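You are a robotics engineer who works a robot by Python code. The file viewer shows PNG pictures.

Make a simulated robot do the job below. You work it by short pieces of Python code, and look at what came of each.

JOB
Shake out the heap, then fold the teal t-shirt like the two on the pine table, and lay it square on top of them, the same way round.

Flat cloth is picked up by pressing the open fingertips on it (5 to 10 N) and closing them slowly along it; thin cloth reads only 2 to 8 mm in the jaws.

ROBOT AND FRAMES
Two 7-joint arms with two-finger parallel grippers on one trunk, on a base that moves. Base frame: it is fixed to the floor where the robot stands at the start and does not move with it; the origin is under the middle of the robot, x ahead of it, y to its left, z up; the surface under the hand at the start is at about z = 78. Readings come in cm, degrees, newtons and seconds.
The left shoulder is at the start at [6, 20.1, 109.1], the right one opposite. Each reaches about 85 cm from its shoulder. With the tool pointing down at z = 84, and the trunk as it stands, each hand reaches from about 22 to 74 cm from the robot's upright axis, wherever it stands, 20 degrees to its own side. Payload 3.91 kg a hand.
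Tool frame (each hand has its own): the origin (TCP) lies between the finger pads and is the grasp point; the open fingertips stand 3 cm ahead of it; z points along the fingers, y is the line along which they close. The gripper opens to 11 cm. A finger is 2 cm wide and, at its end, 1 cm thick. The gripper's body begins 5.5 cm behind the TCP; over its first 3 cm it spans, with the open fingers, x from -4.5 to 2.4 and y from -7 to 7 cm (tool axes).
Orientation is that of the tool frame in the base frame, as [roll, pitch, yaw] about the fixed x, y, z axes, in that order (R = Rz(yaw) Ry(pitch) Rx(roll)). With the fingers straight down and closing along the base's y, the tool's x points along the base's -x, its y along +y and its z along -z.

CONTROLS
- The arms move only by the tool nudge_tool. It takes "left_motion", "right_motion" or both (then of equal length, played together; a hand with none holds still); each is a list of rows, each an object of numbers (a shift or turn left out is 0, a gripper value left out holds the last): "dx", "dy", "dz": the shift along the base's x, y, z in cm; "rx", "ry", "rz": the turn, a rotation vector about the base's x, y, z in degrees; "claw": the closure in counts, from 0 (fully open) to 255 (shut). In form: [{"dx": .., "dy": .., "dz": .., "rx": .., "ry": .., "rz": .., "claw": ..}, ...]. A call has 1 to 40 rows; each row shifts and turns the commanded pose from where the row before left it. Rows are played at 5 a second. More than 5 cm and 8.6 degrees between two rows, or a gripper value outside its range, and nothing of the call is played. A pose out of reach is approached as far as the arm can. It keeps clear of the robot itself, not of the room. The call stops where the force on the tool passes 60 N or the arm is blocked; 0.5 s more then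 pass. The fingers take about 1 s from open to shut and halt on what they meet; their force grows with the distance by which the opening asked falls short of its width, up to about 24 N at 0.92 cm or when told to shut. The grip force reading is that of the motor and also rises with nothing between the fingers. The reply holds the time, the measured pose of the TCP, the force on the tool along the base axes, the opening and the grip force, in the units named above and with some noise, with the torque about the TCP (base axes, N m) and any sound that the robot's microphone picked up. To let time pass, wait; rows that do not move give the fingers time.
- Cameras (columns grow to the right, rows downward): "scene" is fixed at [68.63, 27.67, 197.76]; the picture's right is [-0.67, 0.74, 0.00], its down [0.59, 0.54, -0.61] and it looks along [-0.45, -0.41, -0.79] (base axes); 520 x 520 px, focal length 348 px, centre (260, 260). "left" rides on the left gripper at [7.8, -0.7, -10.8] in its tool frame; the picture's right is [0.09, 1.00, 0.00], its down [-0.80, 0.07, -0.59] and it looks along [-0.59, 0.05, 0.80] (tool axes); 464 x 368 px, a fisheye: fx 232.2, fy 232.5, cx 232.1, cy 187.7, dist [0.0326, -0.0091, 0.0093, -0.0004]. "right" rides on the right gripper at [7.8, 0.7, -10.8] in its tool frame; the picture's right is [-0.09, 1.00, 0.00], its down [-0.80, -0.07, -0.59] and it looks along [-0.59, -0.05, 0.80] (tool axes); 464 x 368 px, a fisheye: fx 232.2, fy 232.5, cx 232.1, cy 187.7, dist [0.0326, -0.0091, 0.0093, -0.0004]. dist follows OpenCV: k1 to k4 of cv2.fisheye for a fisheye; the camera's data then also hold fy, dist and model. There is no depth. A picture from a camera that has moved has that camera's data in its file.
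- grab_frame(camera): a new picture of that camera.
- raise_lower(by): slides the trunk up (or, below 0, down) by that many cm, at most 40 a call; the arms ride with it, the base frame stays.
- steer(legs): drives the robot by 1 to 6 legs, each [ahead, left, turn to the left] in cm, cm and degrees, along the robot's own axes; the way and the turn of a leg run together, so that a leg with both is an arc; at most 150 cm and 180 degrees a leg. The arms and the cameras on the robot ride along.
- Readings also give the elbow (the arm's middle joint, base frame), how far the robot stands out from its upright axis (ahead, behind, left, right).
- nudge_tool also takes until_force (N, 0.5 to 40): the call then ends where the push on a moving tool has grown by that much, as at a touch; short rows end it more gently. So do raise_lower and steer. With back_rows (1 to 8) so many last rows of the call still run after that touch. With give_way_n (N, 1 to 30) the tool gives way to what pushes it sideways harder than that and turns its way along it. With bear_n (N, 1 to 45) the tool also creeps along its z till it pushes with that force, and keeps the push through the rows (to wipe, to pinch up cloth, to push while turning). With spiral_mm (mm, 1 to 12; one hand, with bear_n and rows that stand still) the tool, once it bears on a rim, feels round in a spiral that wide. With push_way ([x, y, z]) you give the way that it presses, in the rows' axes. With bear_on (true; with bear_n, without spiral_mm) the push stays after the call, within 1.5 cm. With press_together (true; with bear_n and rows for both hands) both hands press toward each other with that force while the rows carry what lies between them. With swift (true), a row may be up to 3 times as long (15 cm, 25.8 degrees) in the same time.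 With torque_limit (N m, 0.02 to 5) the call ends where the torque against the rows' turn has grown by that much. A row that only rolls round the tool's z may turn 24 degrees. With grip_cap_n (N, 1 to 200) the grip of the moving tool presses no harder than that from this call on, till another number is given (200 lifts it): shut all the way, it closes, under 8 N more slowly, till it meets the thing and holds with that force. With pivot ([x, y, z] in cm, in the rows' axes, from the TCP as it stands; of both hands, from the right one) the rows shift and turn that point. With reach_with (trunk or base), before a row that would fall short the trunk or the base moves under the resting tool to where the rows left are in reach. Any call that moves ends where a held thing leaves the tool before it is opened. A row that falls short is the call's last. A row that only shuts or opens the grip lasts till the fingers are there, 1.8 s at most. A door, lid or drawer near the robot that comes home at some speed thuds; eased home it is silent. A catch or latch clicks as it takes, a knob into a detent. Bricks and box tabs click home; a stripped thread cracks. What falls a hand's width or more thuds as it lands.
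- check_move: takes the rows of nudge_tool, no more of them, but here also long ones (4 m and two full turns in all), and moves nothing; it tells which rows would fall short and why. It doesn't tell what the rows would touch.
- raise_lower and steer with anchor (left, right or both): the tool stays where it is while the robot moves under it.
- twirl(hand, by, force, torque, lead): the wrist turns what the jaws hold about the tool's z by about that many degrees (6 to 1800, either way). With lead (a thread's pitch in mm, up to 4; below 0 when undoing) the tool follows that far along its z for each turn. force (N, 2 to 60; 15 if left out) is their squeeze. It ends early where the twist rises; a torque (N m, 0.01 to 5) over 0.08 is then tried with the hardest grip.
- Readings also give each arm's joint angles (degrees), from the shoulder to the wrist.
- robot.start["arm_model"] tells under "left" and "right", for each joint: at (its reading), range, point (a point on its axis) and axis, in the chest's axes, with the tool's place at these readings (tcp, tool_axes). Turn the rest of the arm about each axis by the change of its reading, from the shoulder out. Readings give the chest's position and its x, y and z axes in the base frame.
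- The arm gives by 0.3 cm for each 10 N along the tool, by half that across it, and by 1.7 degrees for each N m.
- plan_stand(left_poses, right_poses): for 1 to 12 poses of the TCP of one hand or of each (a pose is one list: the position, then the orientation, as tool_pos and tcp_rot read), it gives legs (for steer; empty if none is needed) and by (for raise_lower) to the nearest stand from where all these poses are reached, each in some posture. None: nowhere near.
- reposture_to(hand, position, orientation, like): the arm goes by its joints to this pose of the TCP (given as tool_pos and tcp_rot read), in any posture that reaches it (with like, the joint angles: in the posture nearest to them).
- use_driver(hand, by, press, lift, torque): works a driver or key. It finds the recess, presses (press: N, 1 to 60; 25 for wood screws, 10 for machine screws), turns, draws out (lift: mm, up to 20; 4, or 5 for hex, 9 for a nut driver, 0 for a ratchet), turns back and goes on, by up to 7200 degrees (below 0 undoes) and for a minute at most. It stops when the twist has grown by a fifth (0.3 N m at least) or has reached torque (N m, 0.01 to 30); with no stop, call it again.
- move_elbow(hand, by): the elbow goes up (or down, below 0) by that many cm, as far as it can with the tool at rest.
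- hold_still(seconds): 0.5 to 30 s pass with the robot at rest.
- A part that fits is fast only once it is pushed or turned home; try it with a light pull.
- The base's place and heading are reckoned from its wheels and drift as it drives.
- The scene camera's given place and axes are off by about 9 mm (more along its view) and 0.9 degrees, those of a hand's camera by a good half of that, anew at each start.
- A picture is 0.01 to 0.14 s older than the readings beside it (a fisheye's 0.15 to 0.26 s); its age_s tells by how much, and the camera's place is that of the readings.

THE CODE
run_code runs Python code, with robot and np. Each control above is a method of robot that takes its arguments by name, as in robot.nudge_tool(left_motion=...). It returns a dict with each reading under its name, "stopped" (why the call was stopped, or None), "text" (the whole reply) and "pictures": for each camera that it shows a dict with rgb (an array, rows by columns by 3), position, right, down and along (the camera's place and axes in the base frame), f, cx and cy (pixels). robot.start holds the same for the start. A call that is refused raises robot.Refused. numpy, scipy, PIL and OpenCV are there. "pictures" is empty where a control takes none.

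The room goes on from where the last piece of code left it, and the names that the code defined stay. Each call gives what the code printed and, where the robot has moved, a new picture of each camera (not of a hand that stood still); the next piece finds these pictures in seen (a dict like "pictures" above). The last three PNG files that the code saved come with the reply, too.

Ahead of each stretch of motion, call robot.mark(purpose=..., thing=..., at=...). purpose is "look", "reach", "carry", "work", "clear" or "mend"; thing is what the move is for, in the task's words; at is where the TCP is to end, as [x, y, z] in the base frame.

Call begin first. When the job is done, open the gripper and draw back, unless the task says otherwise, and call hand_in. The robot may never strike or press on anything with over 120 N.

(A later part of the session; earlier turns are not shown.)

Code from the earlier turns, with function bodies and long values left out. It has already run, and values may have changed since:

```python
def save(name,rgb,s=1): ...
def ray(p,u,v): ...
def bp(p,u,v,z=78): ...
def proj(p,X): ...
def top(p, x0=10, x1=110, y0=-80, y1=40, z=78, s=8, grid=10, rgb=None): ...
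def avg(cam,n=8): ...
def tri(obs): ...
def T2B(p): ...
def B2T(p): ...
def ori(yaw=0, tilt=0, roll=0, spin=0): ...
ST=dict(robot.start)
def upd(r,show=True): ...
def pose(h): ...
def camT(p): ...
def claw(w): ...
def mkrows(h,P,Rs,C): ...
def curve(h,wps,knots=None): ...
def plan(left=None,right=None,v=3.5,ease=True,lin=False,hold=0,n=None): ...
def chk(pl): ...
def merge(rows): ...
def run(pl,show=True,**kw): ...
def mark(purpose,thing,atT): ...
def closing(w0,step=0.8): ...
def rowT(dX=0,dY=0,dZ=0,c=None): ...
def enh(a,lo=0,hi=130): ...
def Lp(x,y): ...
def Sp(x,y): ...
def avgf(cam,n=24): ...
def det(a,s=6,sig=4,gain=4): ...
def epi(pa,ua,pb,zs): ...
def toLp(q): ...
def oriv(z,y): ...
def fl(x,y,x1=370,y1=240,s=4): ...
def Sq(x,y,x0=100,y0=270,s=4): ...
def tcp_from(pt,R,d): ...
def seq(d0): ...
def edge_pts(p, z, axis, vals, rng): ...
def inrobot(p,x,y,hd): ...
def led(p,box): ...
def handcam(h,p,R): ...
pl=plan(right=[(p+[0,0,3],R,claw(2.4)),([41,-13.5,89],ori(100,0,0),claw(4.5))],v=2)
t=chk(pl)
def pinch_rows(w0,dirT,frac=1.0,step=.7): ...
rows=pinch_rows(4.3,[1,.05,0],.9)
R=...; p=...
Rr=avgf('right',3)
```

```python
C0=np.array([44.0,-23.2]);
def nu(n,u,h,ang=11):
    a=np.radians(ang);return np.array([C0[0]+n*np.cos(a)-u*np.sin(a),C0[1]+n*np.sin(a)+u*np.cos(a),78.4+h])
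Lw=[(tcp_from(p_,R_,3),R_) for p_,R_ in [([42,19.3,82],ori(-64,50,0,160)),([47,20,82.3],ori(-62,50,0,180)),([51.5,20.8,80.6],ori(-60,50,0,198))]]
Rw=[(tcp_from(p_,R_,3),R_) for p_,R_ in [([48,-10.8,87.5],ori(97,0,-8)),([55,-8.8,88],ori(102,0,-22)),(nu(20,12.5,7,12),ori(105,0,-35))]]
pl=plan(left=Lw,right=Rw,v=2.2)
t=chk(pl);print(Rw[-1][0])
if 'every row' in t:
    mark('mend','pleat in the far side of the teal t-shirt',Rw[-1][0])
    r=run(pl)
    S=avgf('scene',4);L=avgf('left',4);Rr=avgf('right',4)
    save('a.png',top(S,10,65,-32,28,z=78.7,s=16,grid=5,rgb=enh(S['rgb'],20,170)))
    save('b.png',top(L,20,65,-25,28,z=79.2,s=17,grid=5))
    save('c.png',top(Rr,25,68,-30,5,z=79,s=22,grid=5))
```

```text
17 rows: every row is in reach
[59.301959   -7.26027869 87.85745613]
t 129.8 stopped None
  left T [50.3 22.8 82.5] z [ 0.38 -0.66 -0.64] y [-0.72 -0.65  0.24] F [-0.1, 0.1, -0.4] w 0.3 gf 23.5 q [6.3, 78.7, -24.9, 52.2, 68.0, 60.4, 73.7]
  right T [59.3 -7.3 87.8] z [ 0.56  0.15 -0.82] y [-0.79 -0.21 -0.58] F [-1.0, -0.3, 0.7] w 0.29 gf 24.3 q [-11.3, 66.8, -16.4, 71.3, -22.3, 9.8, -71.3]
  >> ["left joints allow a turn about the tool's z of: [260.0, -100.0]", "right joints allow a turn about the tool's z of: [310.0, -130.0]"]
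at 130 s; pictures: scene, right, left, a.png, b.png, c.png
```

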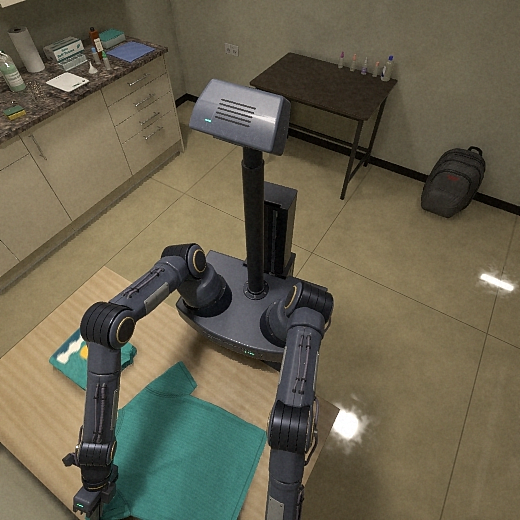

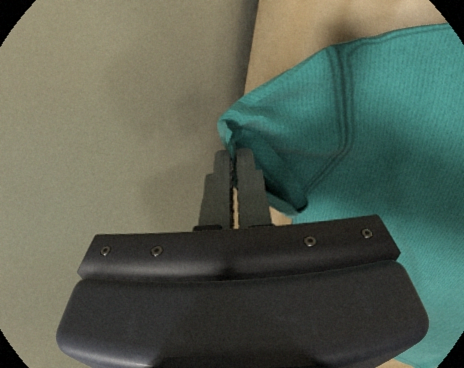

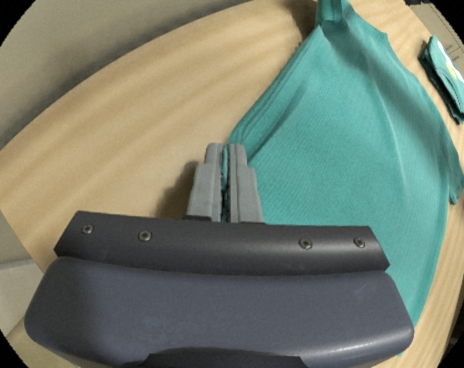

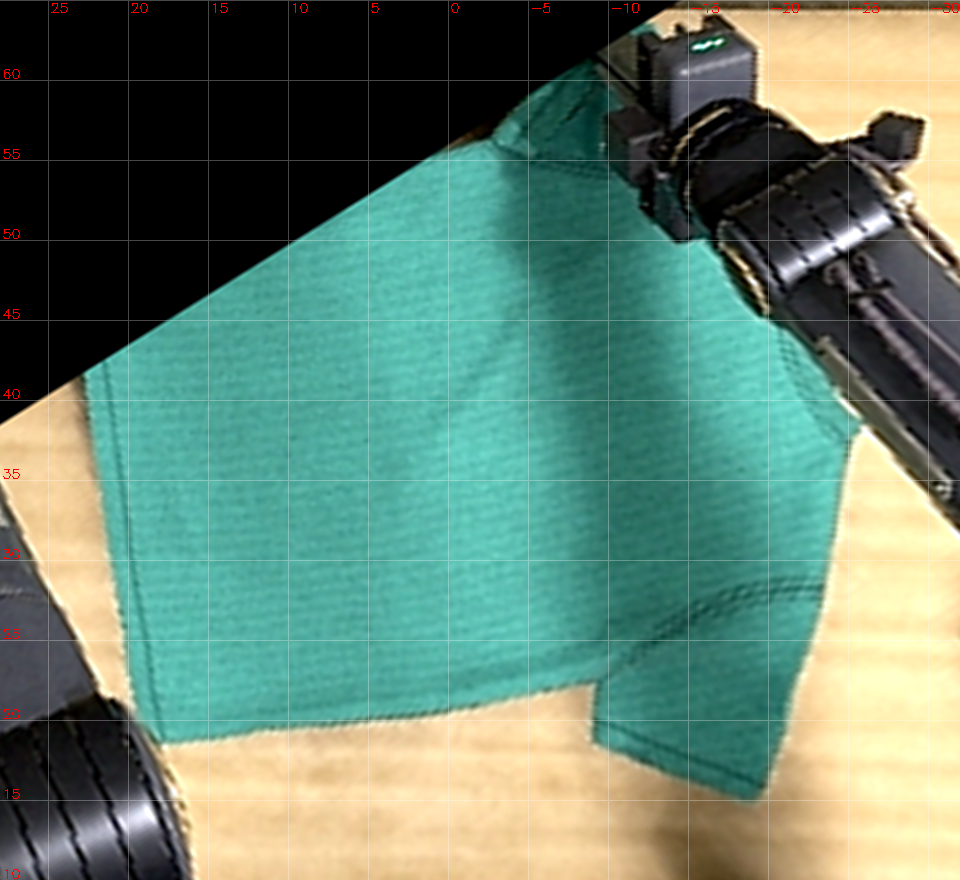

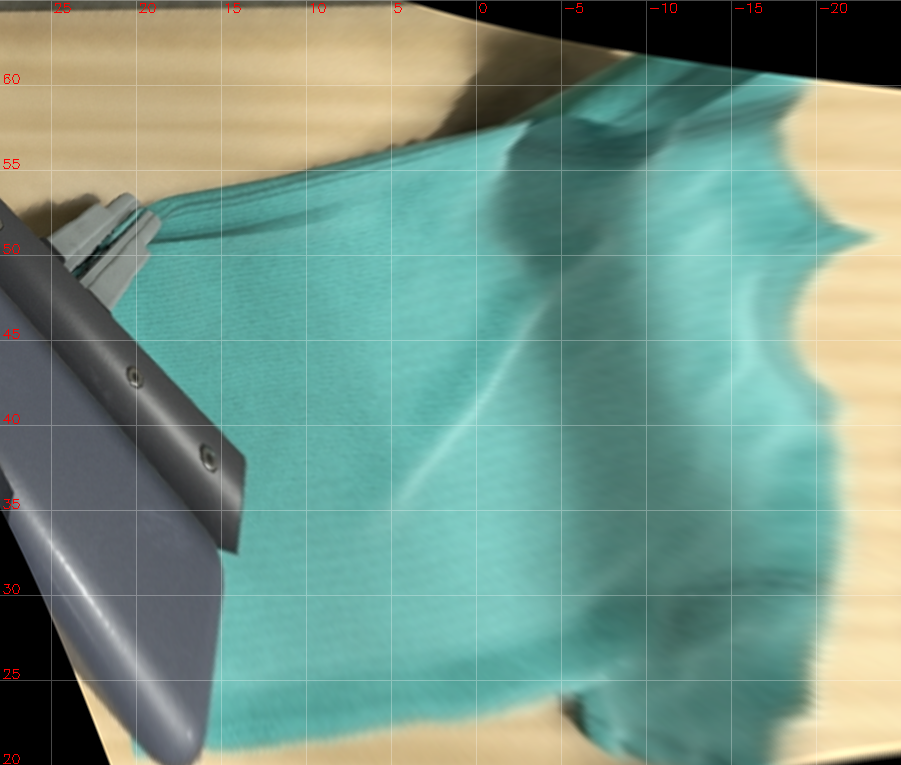

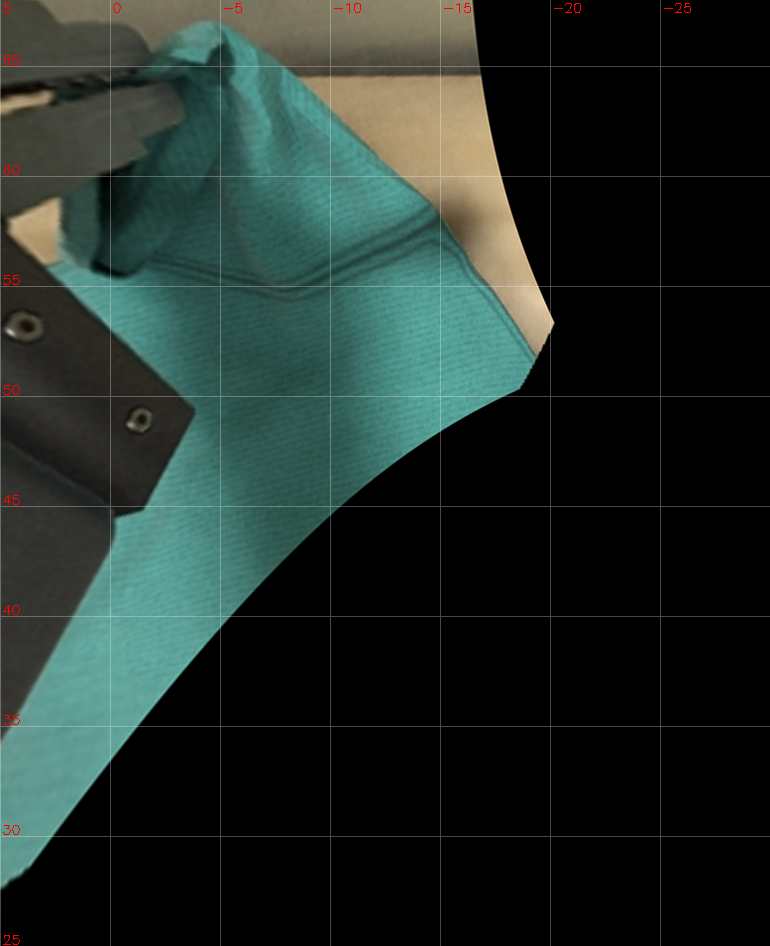

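```python
Lp_=[(12.5,3.7,ori(-62,50,0,185)),(9,4.2,ori(-65,50,0,170)),(6,3.4,ori(-68,50,0,152)),(3.6,1.8,ori(-70,50,0,138))]
Rp_=[(14.5,10.3,ori(102,0,-22)),(8,10.6,ori(100,0,-5)),(1.5,7.8,ori(100,0,10)),(-3.7,1.9,ori(100,0,20))]
Lw=[(tcp_from(nu(n,42.1,h,10),R_,3),R_) for n,h,R_ in Lp_]
Rw=[(tcp_from(nu(n,12.9,h,10),R_,3),R_) for n,h,R_ in Rp_]
pl=plan(left=Lw,right=Rw,v=1.9)
t=chk(pl);print(Lw[-1],Rw[-1][0])
if 'every row' in t:
    mark('work','fold the far side of the teal t-shirt in',Rw[-1][0])
    r=run(pl)
    S=avgf('scene',4);L=avgf('left',4);Rr=avgf('right',4)
    save('a.png',top(S,10,65,-32,28,z=79,s=16,grid=5,rgb=enh(S['rgb'],20,170)))
    save('b.png',top(L,20,65,-25,28,z=79.4,s=17,grid=5))
    save('c.png',top(Rr,25,68,-30,5,z=79.3,s=22,grid=5))
```

```text
22 rows: every row is in reach
(array([39.44871174, 21.04507877, 82.12836283]), array([[-0.46539945, -0.8454336 ,  0.26200263],
       [-0.67773254,  0.14999963, -0.71984631],
       [ 0.56928196, -0.51258378, -0.64278761]])) [ 39.12662209 -10.96030472  83.11907786]
t 134.6 stopped None
  left T [39.4 21.  82.2] z [ 0.27 -0.72 -0.64] y [-0.85  0.15 -0.51] F [0.1, 0.0, 0.2] w 0.31 gf 23.8 q [9.9, 67.9, -17.3, 77.2, 60.6, 56.1, -4.8]
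  right T [ 39.1 -11.   83.2] z [-0.34 -0.06 -0.94] y [-0.93 -0.17  0.34] F [-0.2, -0.2, 0.2] w 0.27 gf 24.1 q [-7.1, 67.0, -8.2, 74.9, -11.9, 60.3, -76.3]
  >> ["left joints allow a turn about the tool's z of: [230.0, -180.0]", "right joints allow a turn about the tool's z of: [290.0, -120.0]"]
at 135 s; pictures: scene, right, left, a.png, b.png, c.png
```

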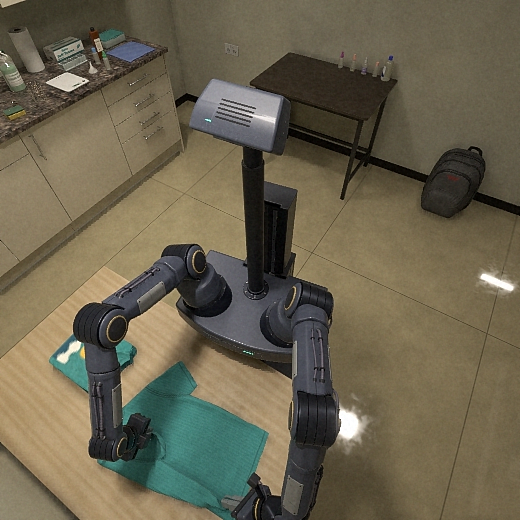

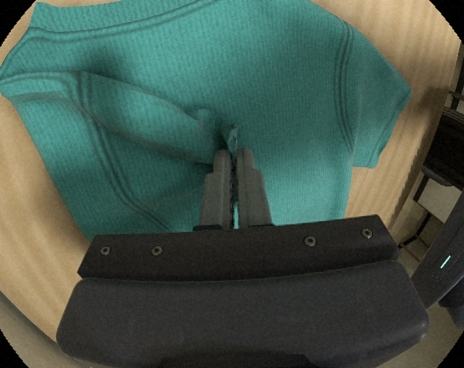

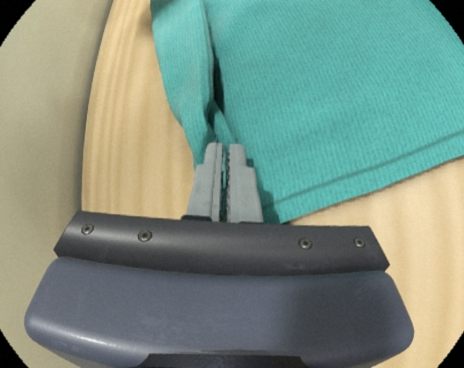

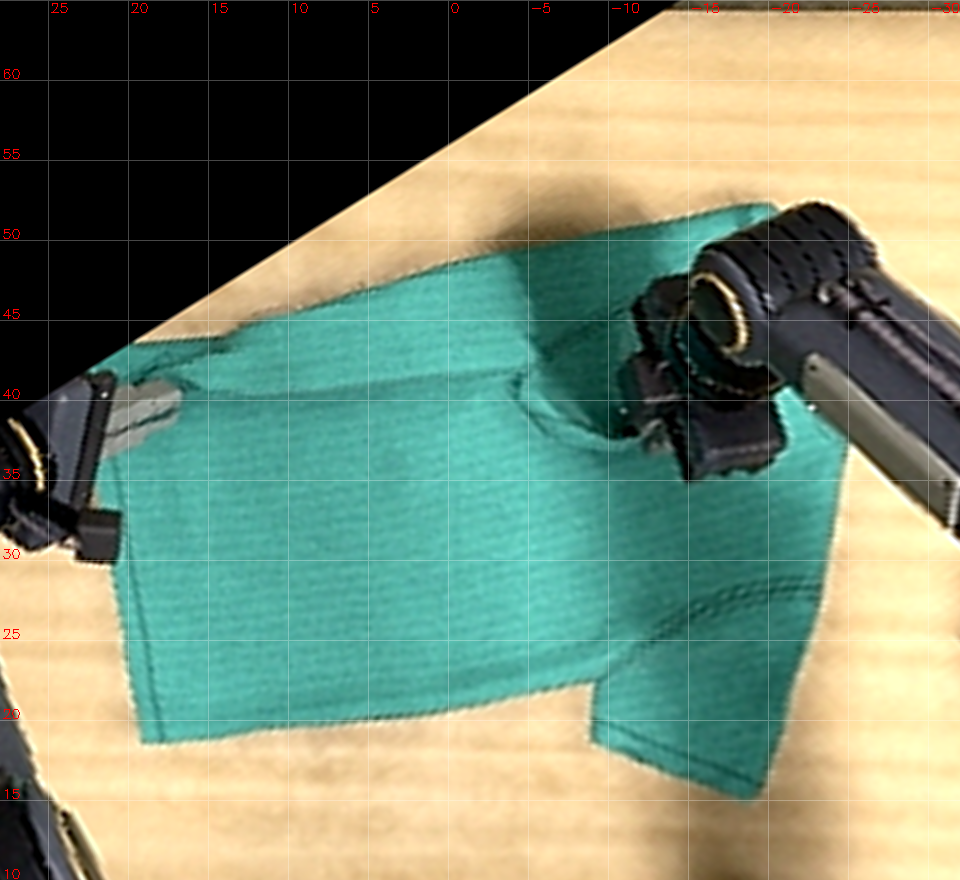

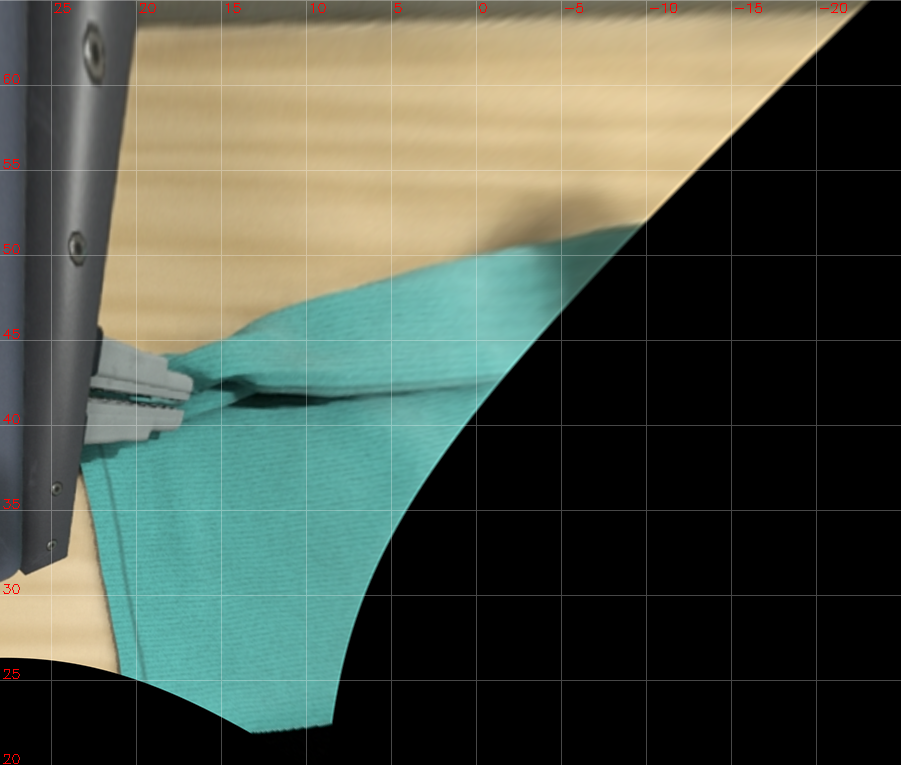

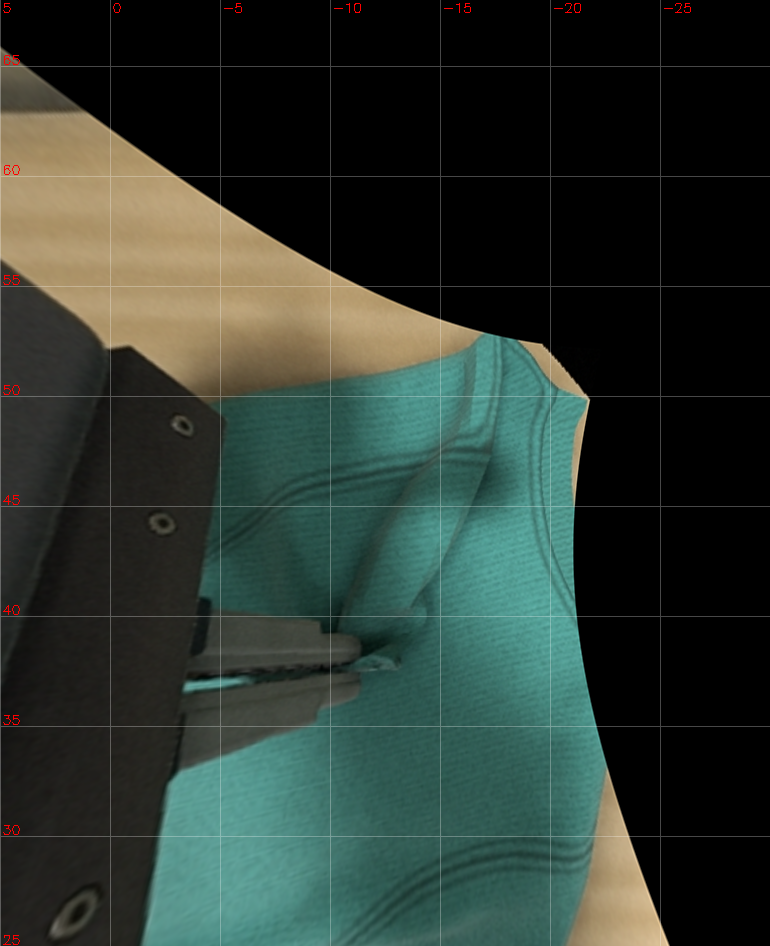

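```python
pL,RL_=pose('left');pR,RR_=pose('right')
Lw=[(pL-2.8*RL_[:,2]+[-1.0,0,.3],ori(-70,50,0,132),claw(2)),([33,23.5,89],ori(-75,28,0,158),claw(4)),([20.8,17.8,87.5],ori(98,0,0),claw(4.2))]
Rw=[(pR+[-.6,0,2.8],RR_,claw(2.2)),([30,-13,90.5],ori(88,0,8),claw(4)),([17.2,-15.6,87.5],ori(73,0,0),claw(4.2))]
pl=plan(left=Lw,right=Rw,v=2.8)
for k,w in (('left_motion',2),('right_motion',2.2)):
    pl[k]=[dict(claw=claw(w))]+[dict(x,claw=min(x['claw'],claw(w))) for x in pl[k]]
t=chk(pl)
if 'every row' in t:
    mark('reach','near cuff and near hem corner of the teal t-shirt',[17.2,-15.6,82])
    r=run(pl)
    S=avgf('scene',4);L=avgf('left',4);Rr=avgf('right',4)
    save('a.png',top(S,10,65,-32,28,z=79,s=16,grid=5,rgb=enh(S['rgb'],20,170)))
    save('b.png',top(L,10,55,0,30,z=78.8,s=20,grid=5))
    save('c.png',top(Rr,8,55,-30,0,z=78.8,s=20,grid=5))
```

```text
17 rows: every row is in reach
t 143.9 stopped None
  left T [20.8 17.8 87.5] z [ 0. -0. -1.] y [-0.99 -0.14  0.  ] F [0.0, -0.1, 0.0] w 4.1 gf 0.0 q [-42.3, 56.1, -48.3, 123.6, 51.7, 23.9, 47.2]
  right T [ 17.3 -15.6  87.5] z [-0.  0. -1.] y [-0.96  0.3   0.  ] F [-0.3, -0.3, 0.4] w 4.17 gf 0.1 q [-33.5, 45.4, -27.2, 140.3, -10.9, 2.2, -39.1]
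  >> ["left joints allow a turn about the tool's z of: [330.0, -140.0]", "right joints allow a turn about the tool's z of: [300.0, -200.0]"]
at 144 s; pictures: scene, right, left, a.png, b.png, c.png
```

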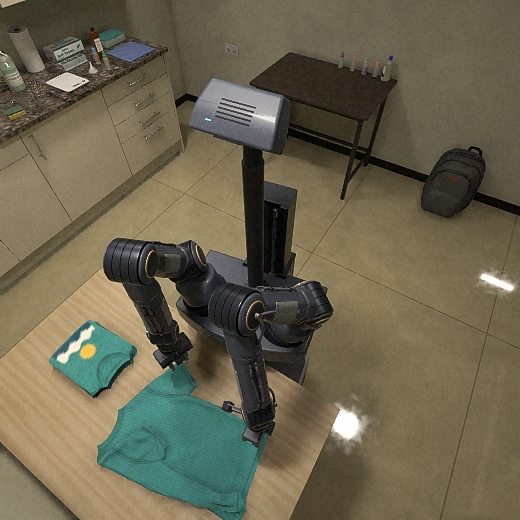

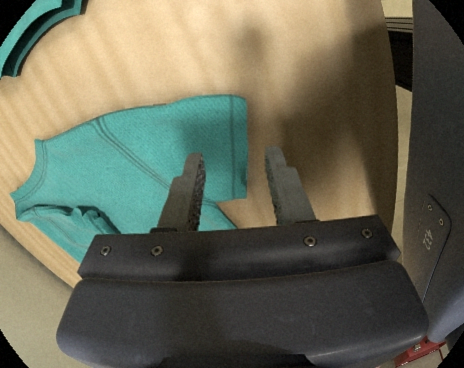

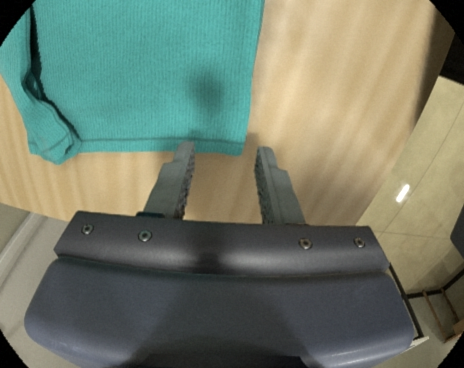

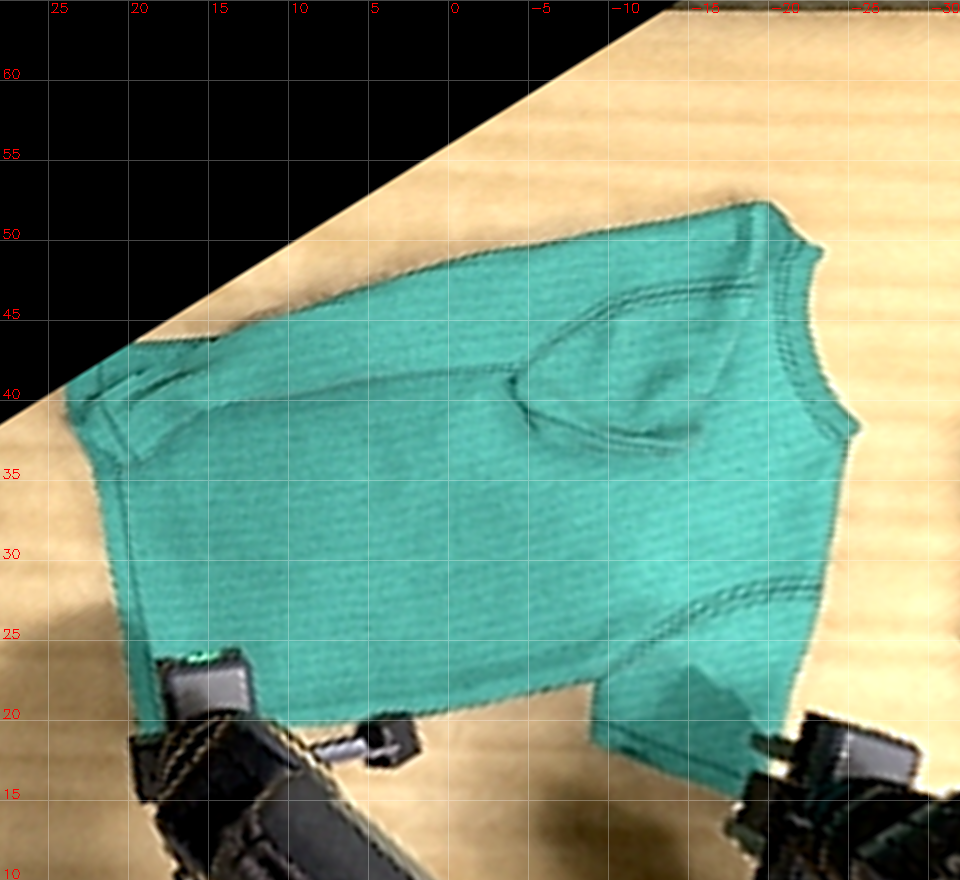

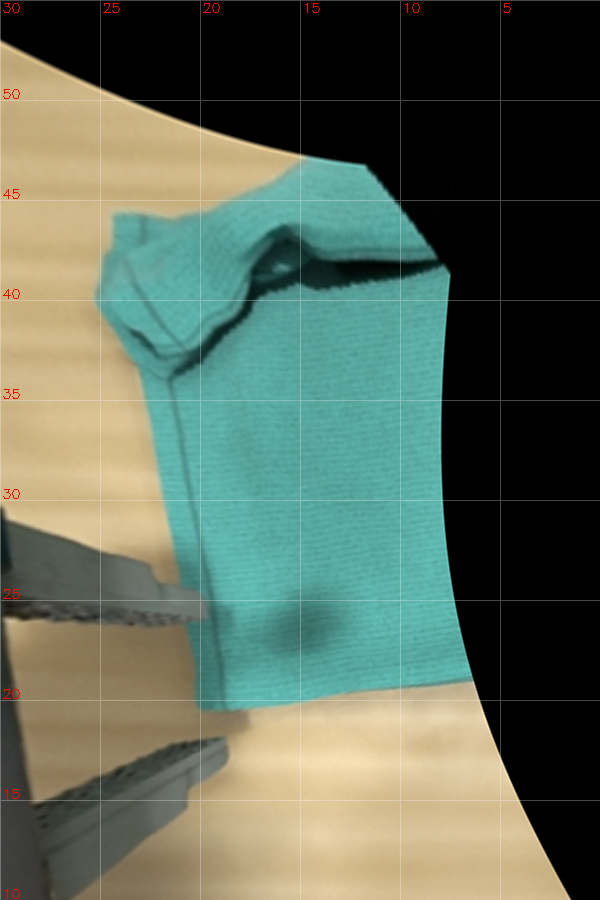

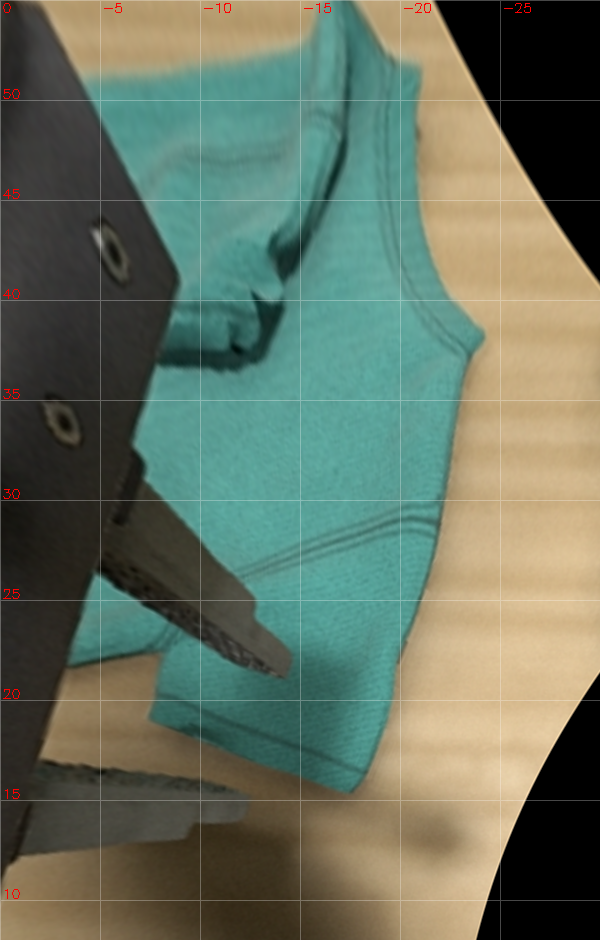

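```python
run(plan(left=[([20.9,18.2,81.9],ori(97,0,-3),claw(4.2))],right=[([17.3,-15.7,81.9],ori(73,0,-3),claw(4.2))],v=2),False)
rl=[dict(claw=claw(4.2))]*2+pinch_rows(4.2,[.99,.12,0],.8)
rr=[dict(claw=claw(4.2))]*2+pinch_rows(4.2,[.96,-.29,0],.8)
r=run({'left_motion':rl,'right_motion':rr},bear_n=5)
L=avgf('left',2);Rr=avgf('right',2)
save('a.png',np.hstack([L['rgb'][60:240,150:310],Rr['rgb'][60:240,150:310]]),4)
```

```text
>> ["left joints allow a turn about the tool's z of: [340.0, -150.0]", "right joints allow a turn about the tool's z of: [10.0, -160.0]"]
t 147.5 stopped None
  left T [22.5 18.3 81.5] z [ 0.05  0.   -1.  ] y [-0.99 -0.12 -0.05] F [-0.9, -0.6, 3.3] w 0.72 gf 10.2 q [-27.0, 60.5, -33.4, 119.2, 58.9, 10.0, 37.1]
  right T [ 18.8 -16.2  81.2] z [ 0.05 -0.01 -1.  ] y [-0.96  0.29 -0.05] F [-0.7, 0.0, 1.9] w 0.23 gf 24.6 q [-28.9, 61.5, -27.1, 136.0, -10.9, -12.1, -38.6]
  >> ["left joints allow a turn about the tool's z of: [330.0, -150.0]", "right joints allow a turn about the tool's z of: [30.0, -150.0]"]
at 148 s; pictures: scene, right, left, a.png
```

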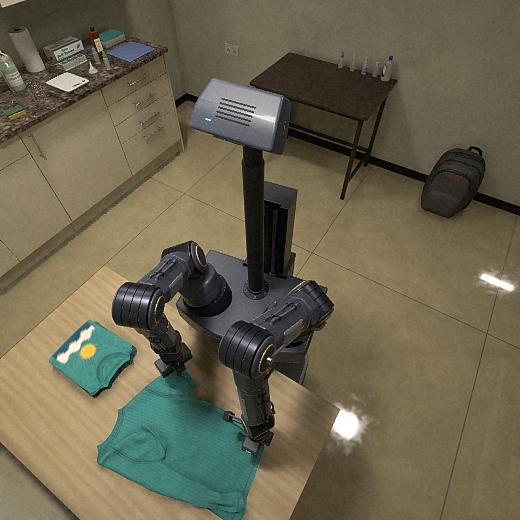

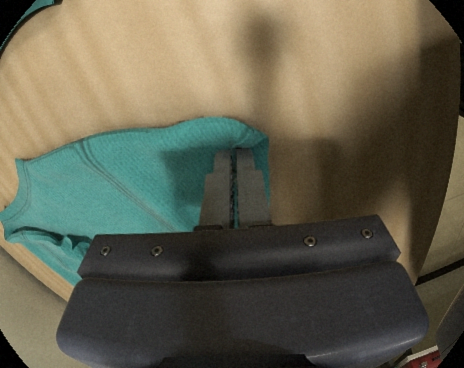

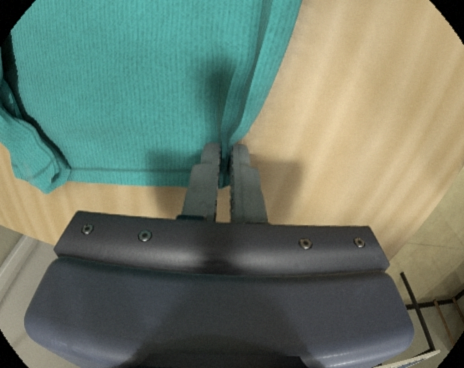

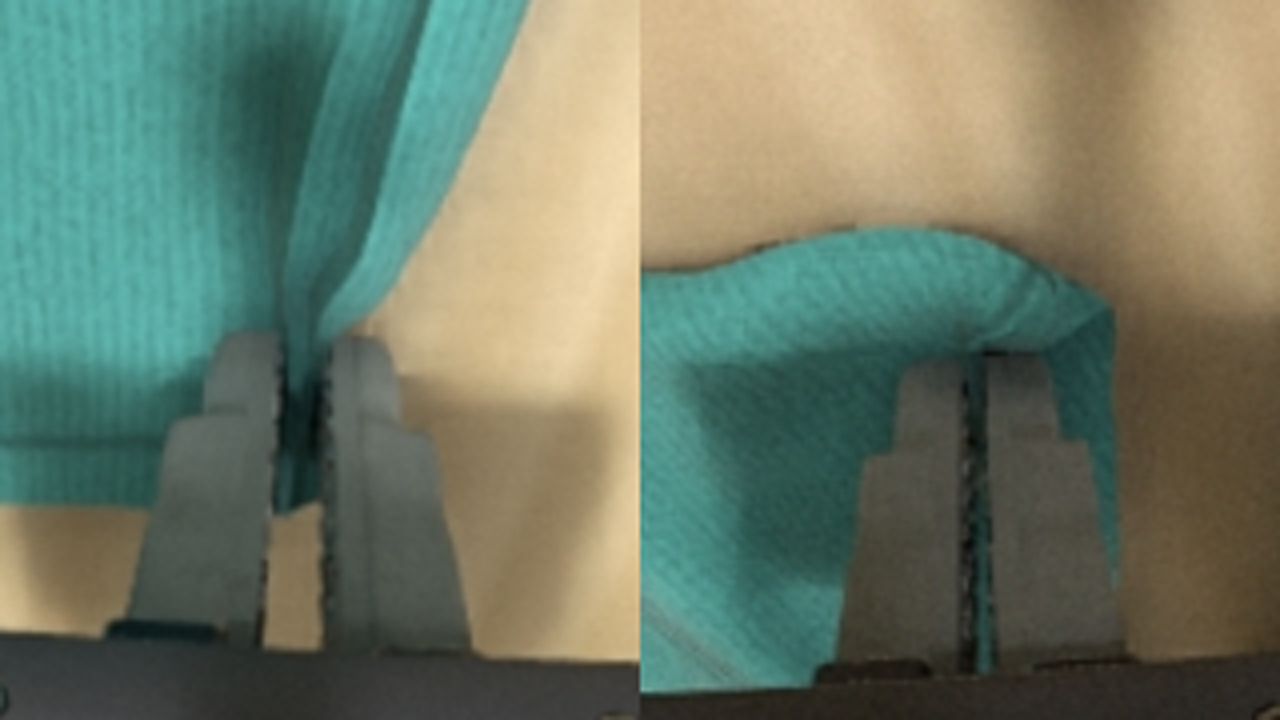

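```python
Lp_=[(-13.6,44.6,1.2,ori(97,0,0)),(-12.3,44.6,2.6,ori(98,0,8)),(-10,44.5,3.4,ori(99,0,18))]
Rp_=[(-22.8,11,2.2,ori(76,0,-3)),(-19.5,11,6.8,ori(86,0,0)),(-11.5,11,10.2,ori(102,0,10))]
Lw=[(tcp_from(nu(n,u,h,10),R_,3),R_,255) for n,u,h,R_ in Lp_]
Rw=[(tcp_from(nu(n,u,h,10),R_,3),R_,255) for n,u,h,R_ in Rp_]
pl=plan(left=Lw,right=Rw,v=1.9)
for k in pl: pl[k]=[dict(claw=255)]+pl[k]
t=chk(pl)
if 'every row' in t:
    mark('work','fold the near side of the teal t-shirt in',nu(3.3,11,5,10))
    r=run(pl)
    S=avgf('scene',4);L=avgf('left',2);Rr=avgf('right',2)
    save('a.png',top(S,10,65,-32,28,z=79,s=16,grid=5,rgb=enh(S['rgb'],20,170)))
```

```text
13 rows: every row is in reach
t 151.2 stopped None
  left T [27.3 19.1 84.6] z [-0.3  -0.05 -0.95] y [-0.94 -0.15  0.31] F [-0.1, -0.1, -0.1] w 0.68 gf 9.5 q [-35.4, 73.3, -53.6, 94.6, 39.9, 56.0, 63.4]
  right T [ 31.3 -14.3  91.5] z [-0.17 -0.03 -0.99] y [-0.96 -0.2   0.17] F [-0.2, -0.1, 0.0] w 0.23 gf 24.1 q [-12.1, 42.7, -8.9, 106.8, -18.9, 44.2, -70.3]
  >> ["left joints allow a turn about the tool's z of: [310.0, -120.0]", "right joints allow a turn about the tool's z of: [220.0, -130.0]"]
at 151 s; pictures: scene, right, left, a.png
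```

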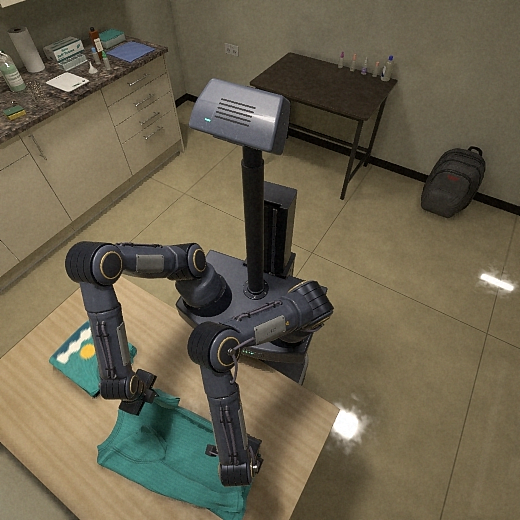

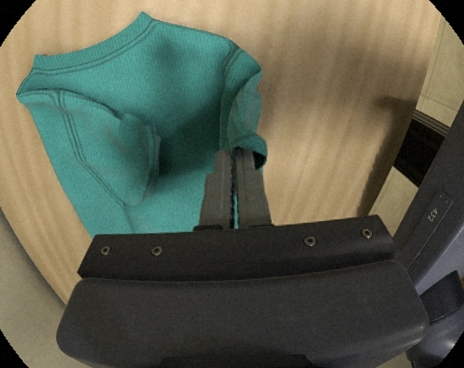

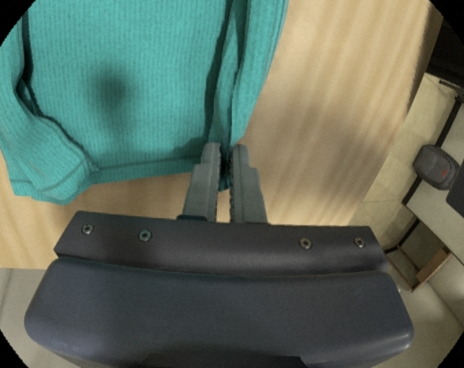

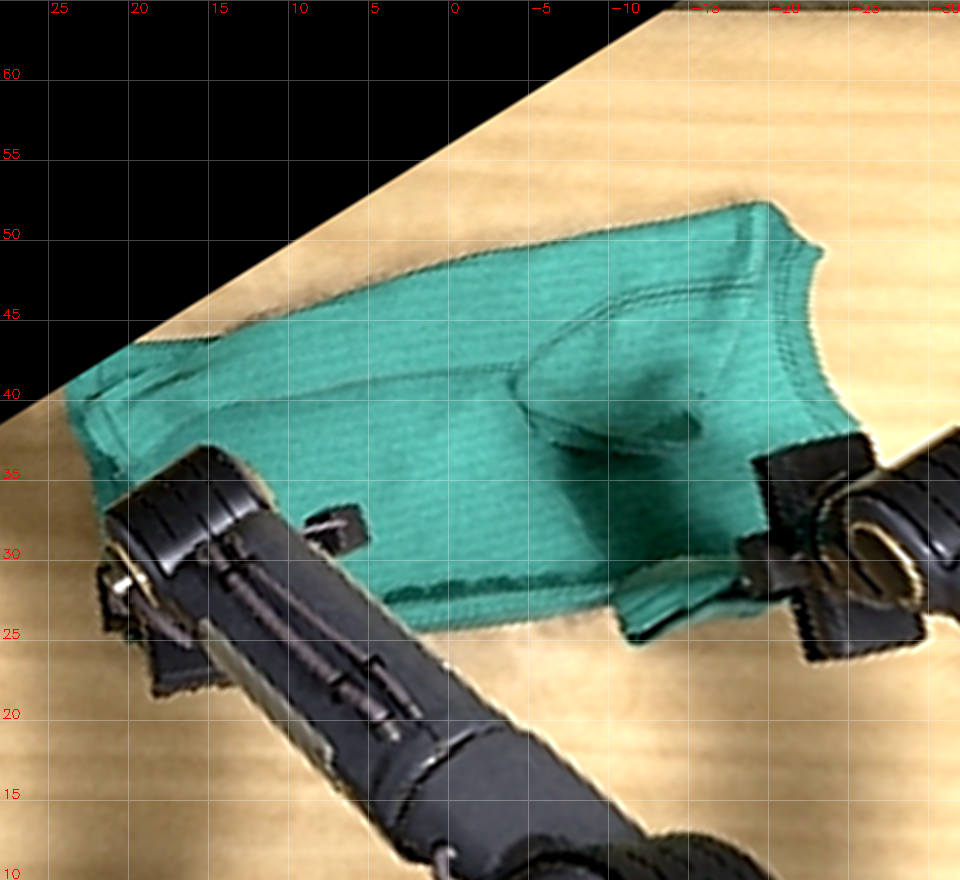

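```python
Lp_=[(-8.3,44.4,3.2,ori(100,0,26)),(-6.8,44.3,2.6,ori(100,0,33)),(-5.5,44.2,1.7,ori(100,0,38))]
Rp_=[(-5.5,11,9.6,ori(112,0,18)),(-.3,11,6.8,ori(120,0,25)),(3.7,11,2.4,ori(124,0,30))]
Lw=[(tcp_from(nu(n,u,h,10),R_,3),R_,255) for n,u,h,R_ in Lp_]
Rw=[(tcp_from(nu(n,u,h,10),R_,3),R_,255) for n,u,h,R_ in Rp_]
pl=plan(left=Lw,right=Rw,v=1.9)
t=chk(pl)
if 'every row' in t:
    r=run(pl)
    S=avgf('scene',4);L=avgf('left',2);Rr=avgf('right',2)
    save('a.png',top(S,10,65,-32,28,z=79,s=16,grid=5,rgb=enh(S['rgb'],20,170)))
    save('b.png',top(L,15,55,0,30,z=79.3,s=20,grid=5))
    save('c.png',top(Rr,20,60,-30,5,z=79.3,s=20,grid=5))
```

```text
13 rows: every row is in reach
t 154.8 stopped None
  left T [32.8 19.7 82.4] z [-0.6  -0.11 -0.79] y [-0.78 -0.14  0.61] F [-0.2, -0.2, 0.1] w 0.62 gf 8.0 q [-20.7, 87.2, -52.2, 58.5, 32.7, 88.4, 76.3]
  right T [ 47.  -10.9  83.4] z [-0.41 -0.28 -0.87] y [-0.72 -0.48  0.5 ] F [-0.1, -0.3, 0.1] w 0.23 gf 23.6 q [-5.5, 85.8, -4.8, 34.7, -22.7, 91.7, -99.3]
  >> ["left joints allow a turn about the tool's z of: [280.0, -100.0]", "right joints allow a turn about the tool's z of: [290.0, -80.0]"]
at 155 s; pictures: scene, right, left, a.png, b.png, c.png
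```

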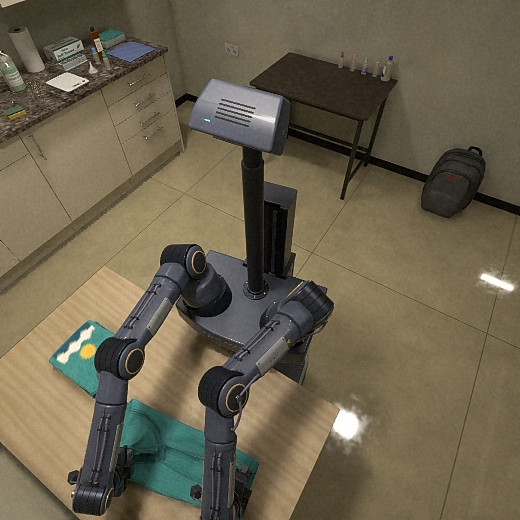

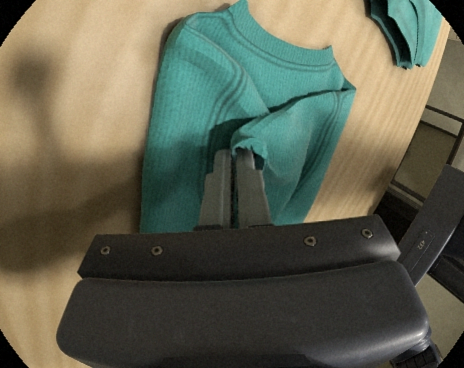

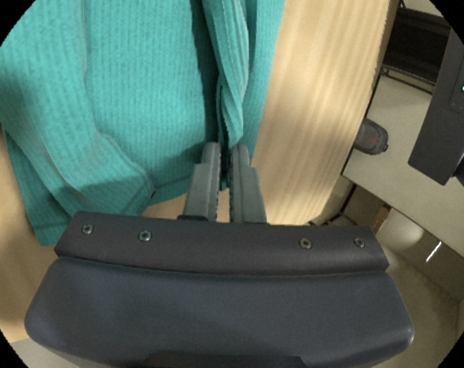

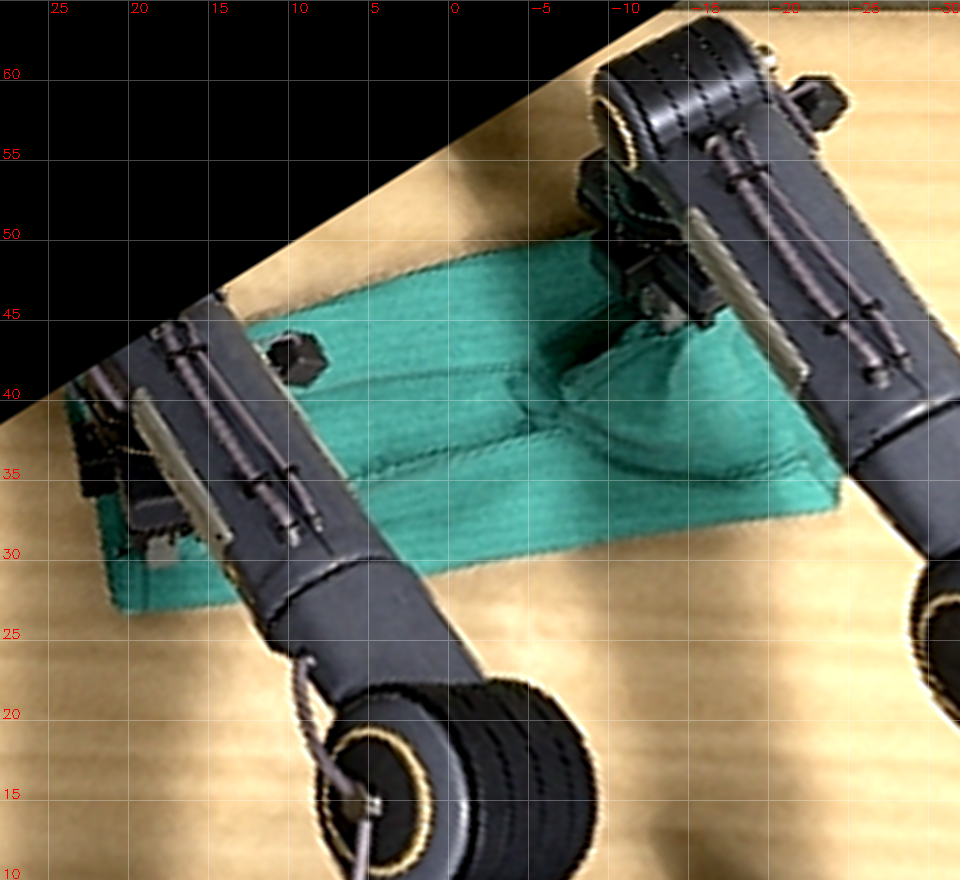

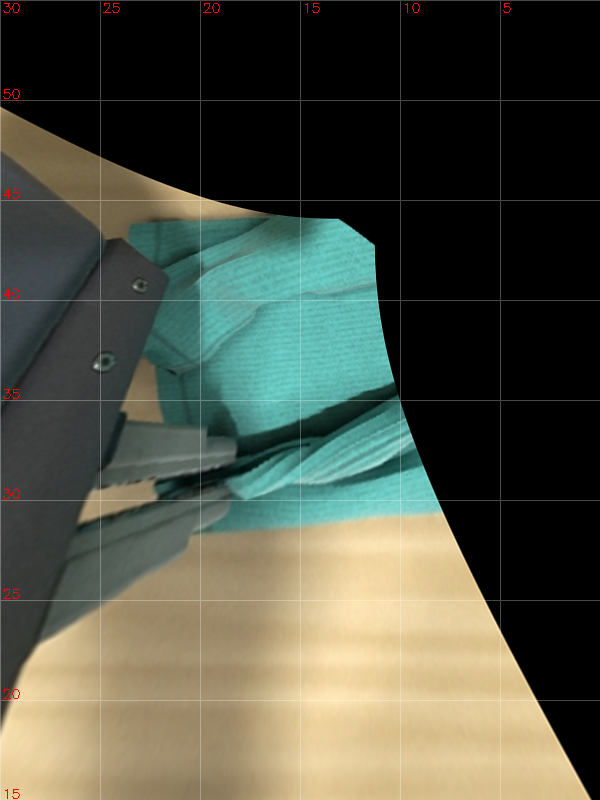

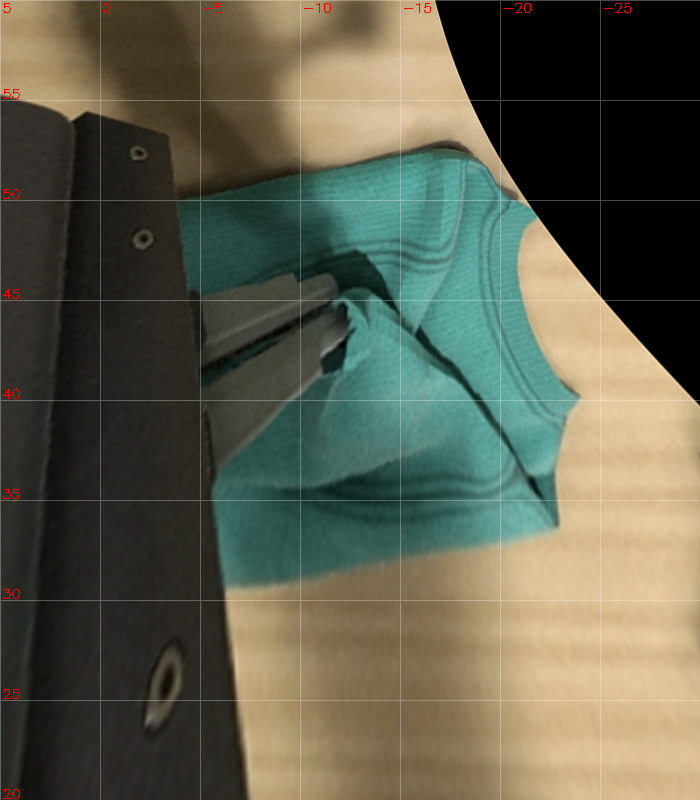

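```python
pL,RL_=pose('left');pR,RR_=pose('right')
RLh=ori(8,3,-10);RRh=ori(8,33,-10)
Lw=[(pL-3*RL_[:,2]+[.8,0,0],RL_,claw(2.2)),([41,24,90],ori(60,0,15),claw(4.5)),(tcp_from([42.3,22.3,85.5],RLh,3),RLh,claw(4.5))]
Rw=[(pR-3*RR_[:,2]+[0,0,.4],RR_,claw(2.2)),([37,0,92],ori(65,14,8),claw(4.5)),(tcp_from([29.5,20.3,85.5],RRh,3),RRh,claw(4.5))]
pl=plan(left=Lw,right=Rw,v=3)
for k,w in (('left_motion',2.2),('right_motion',2.2)):
    pl[k]=[dict(claw=claw(w))]+[dict(x,claw=min(x['claw'],claw(w))) for x in pl[k]]
t=chk(pl)
```

```text
29 rows: every row is in reach
at 155 s; pictures: scene
```

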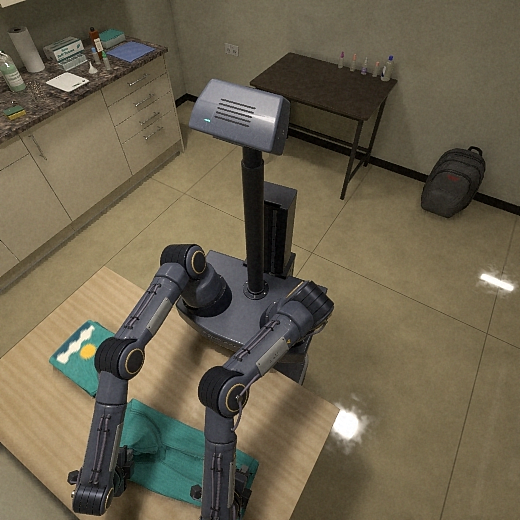

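```python
pl=plan(left=[Lw[0],([38,22,88.5],ori(85,0,28),claw(3.5))],right=[Rw[0],([45,-8,91],ori(105,4,22),claw(3.5))],v=2.6)
for k,w in (('left_motion',2.2),('right_motion',2.2)):
    pl[k]=[dict(claw=claw(w))]+[dict(x,claw=min(x['claw'],claw(w))) for x in pl[k]]
t=chk(pl)
if 'every row' in t:
    mark('clear','near side of the teal t-shirt',[45,-8,91])
    r=run(pl)
    S=avgf('scene',4);L=avgf('left',4);Rr=avgf('right',4)
    save('b.png',top(L,20,55,-5,30,z=79.3,s=22,grid=5))
    save('c.png',top(Rr,22,58,-30,10,z=79.5,s=22,grid=5))
```

```text
9 rows: every row is in reach
t 162.0 stopped None
  left T [38.  22.  88.5] z [-0.47  0.04 -0.88] y [-0.88  0.08  0.47] F [-0.1, -0.2, 0.0] w 3.54 gf 0.0 q [-24.0, 81.5, -55.7, 55.4, 27.6, 86.2, 64.7]
  right T [45. -8. 91.] z [-0.38 -0.03 -0.92] y [-0.89 -0.27  0.38] F [0.1, -0.2, -0.3] w 3.51 gf 0.0 q [-6.2, 68.7, -1.0, 54.1, -13.6, 82.2, -81.5]
  >> ["left joints allow a turn about the tool's z of: [270.0, -120.0]", "right joints allow a turn about the tool's z of: [280.0, -100.0]"]
at 162 s; pictures: scene, right, left, b.png, c.png
```

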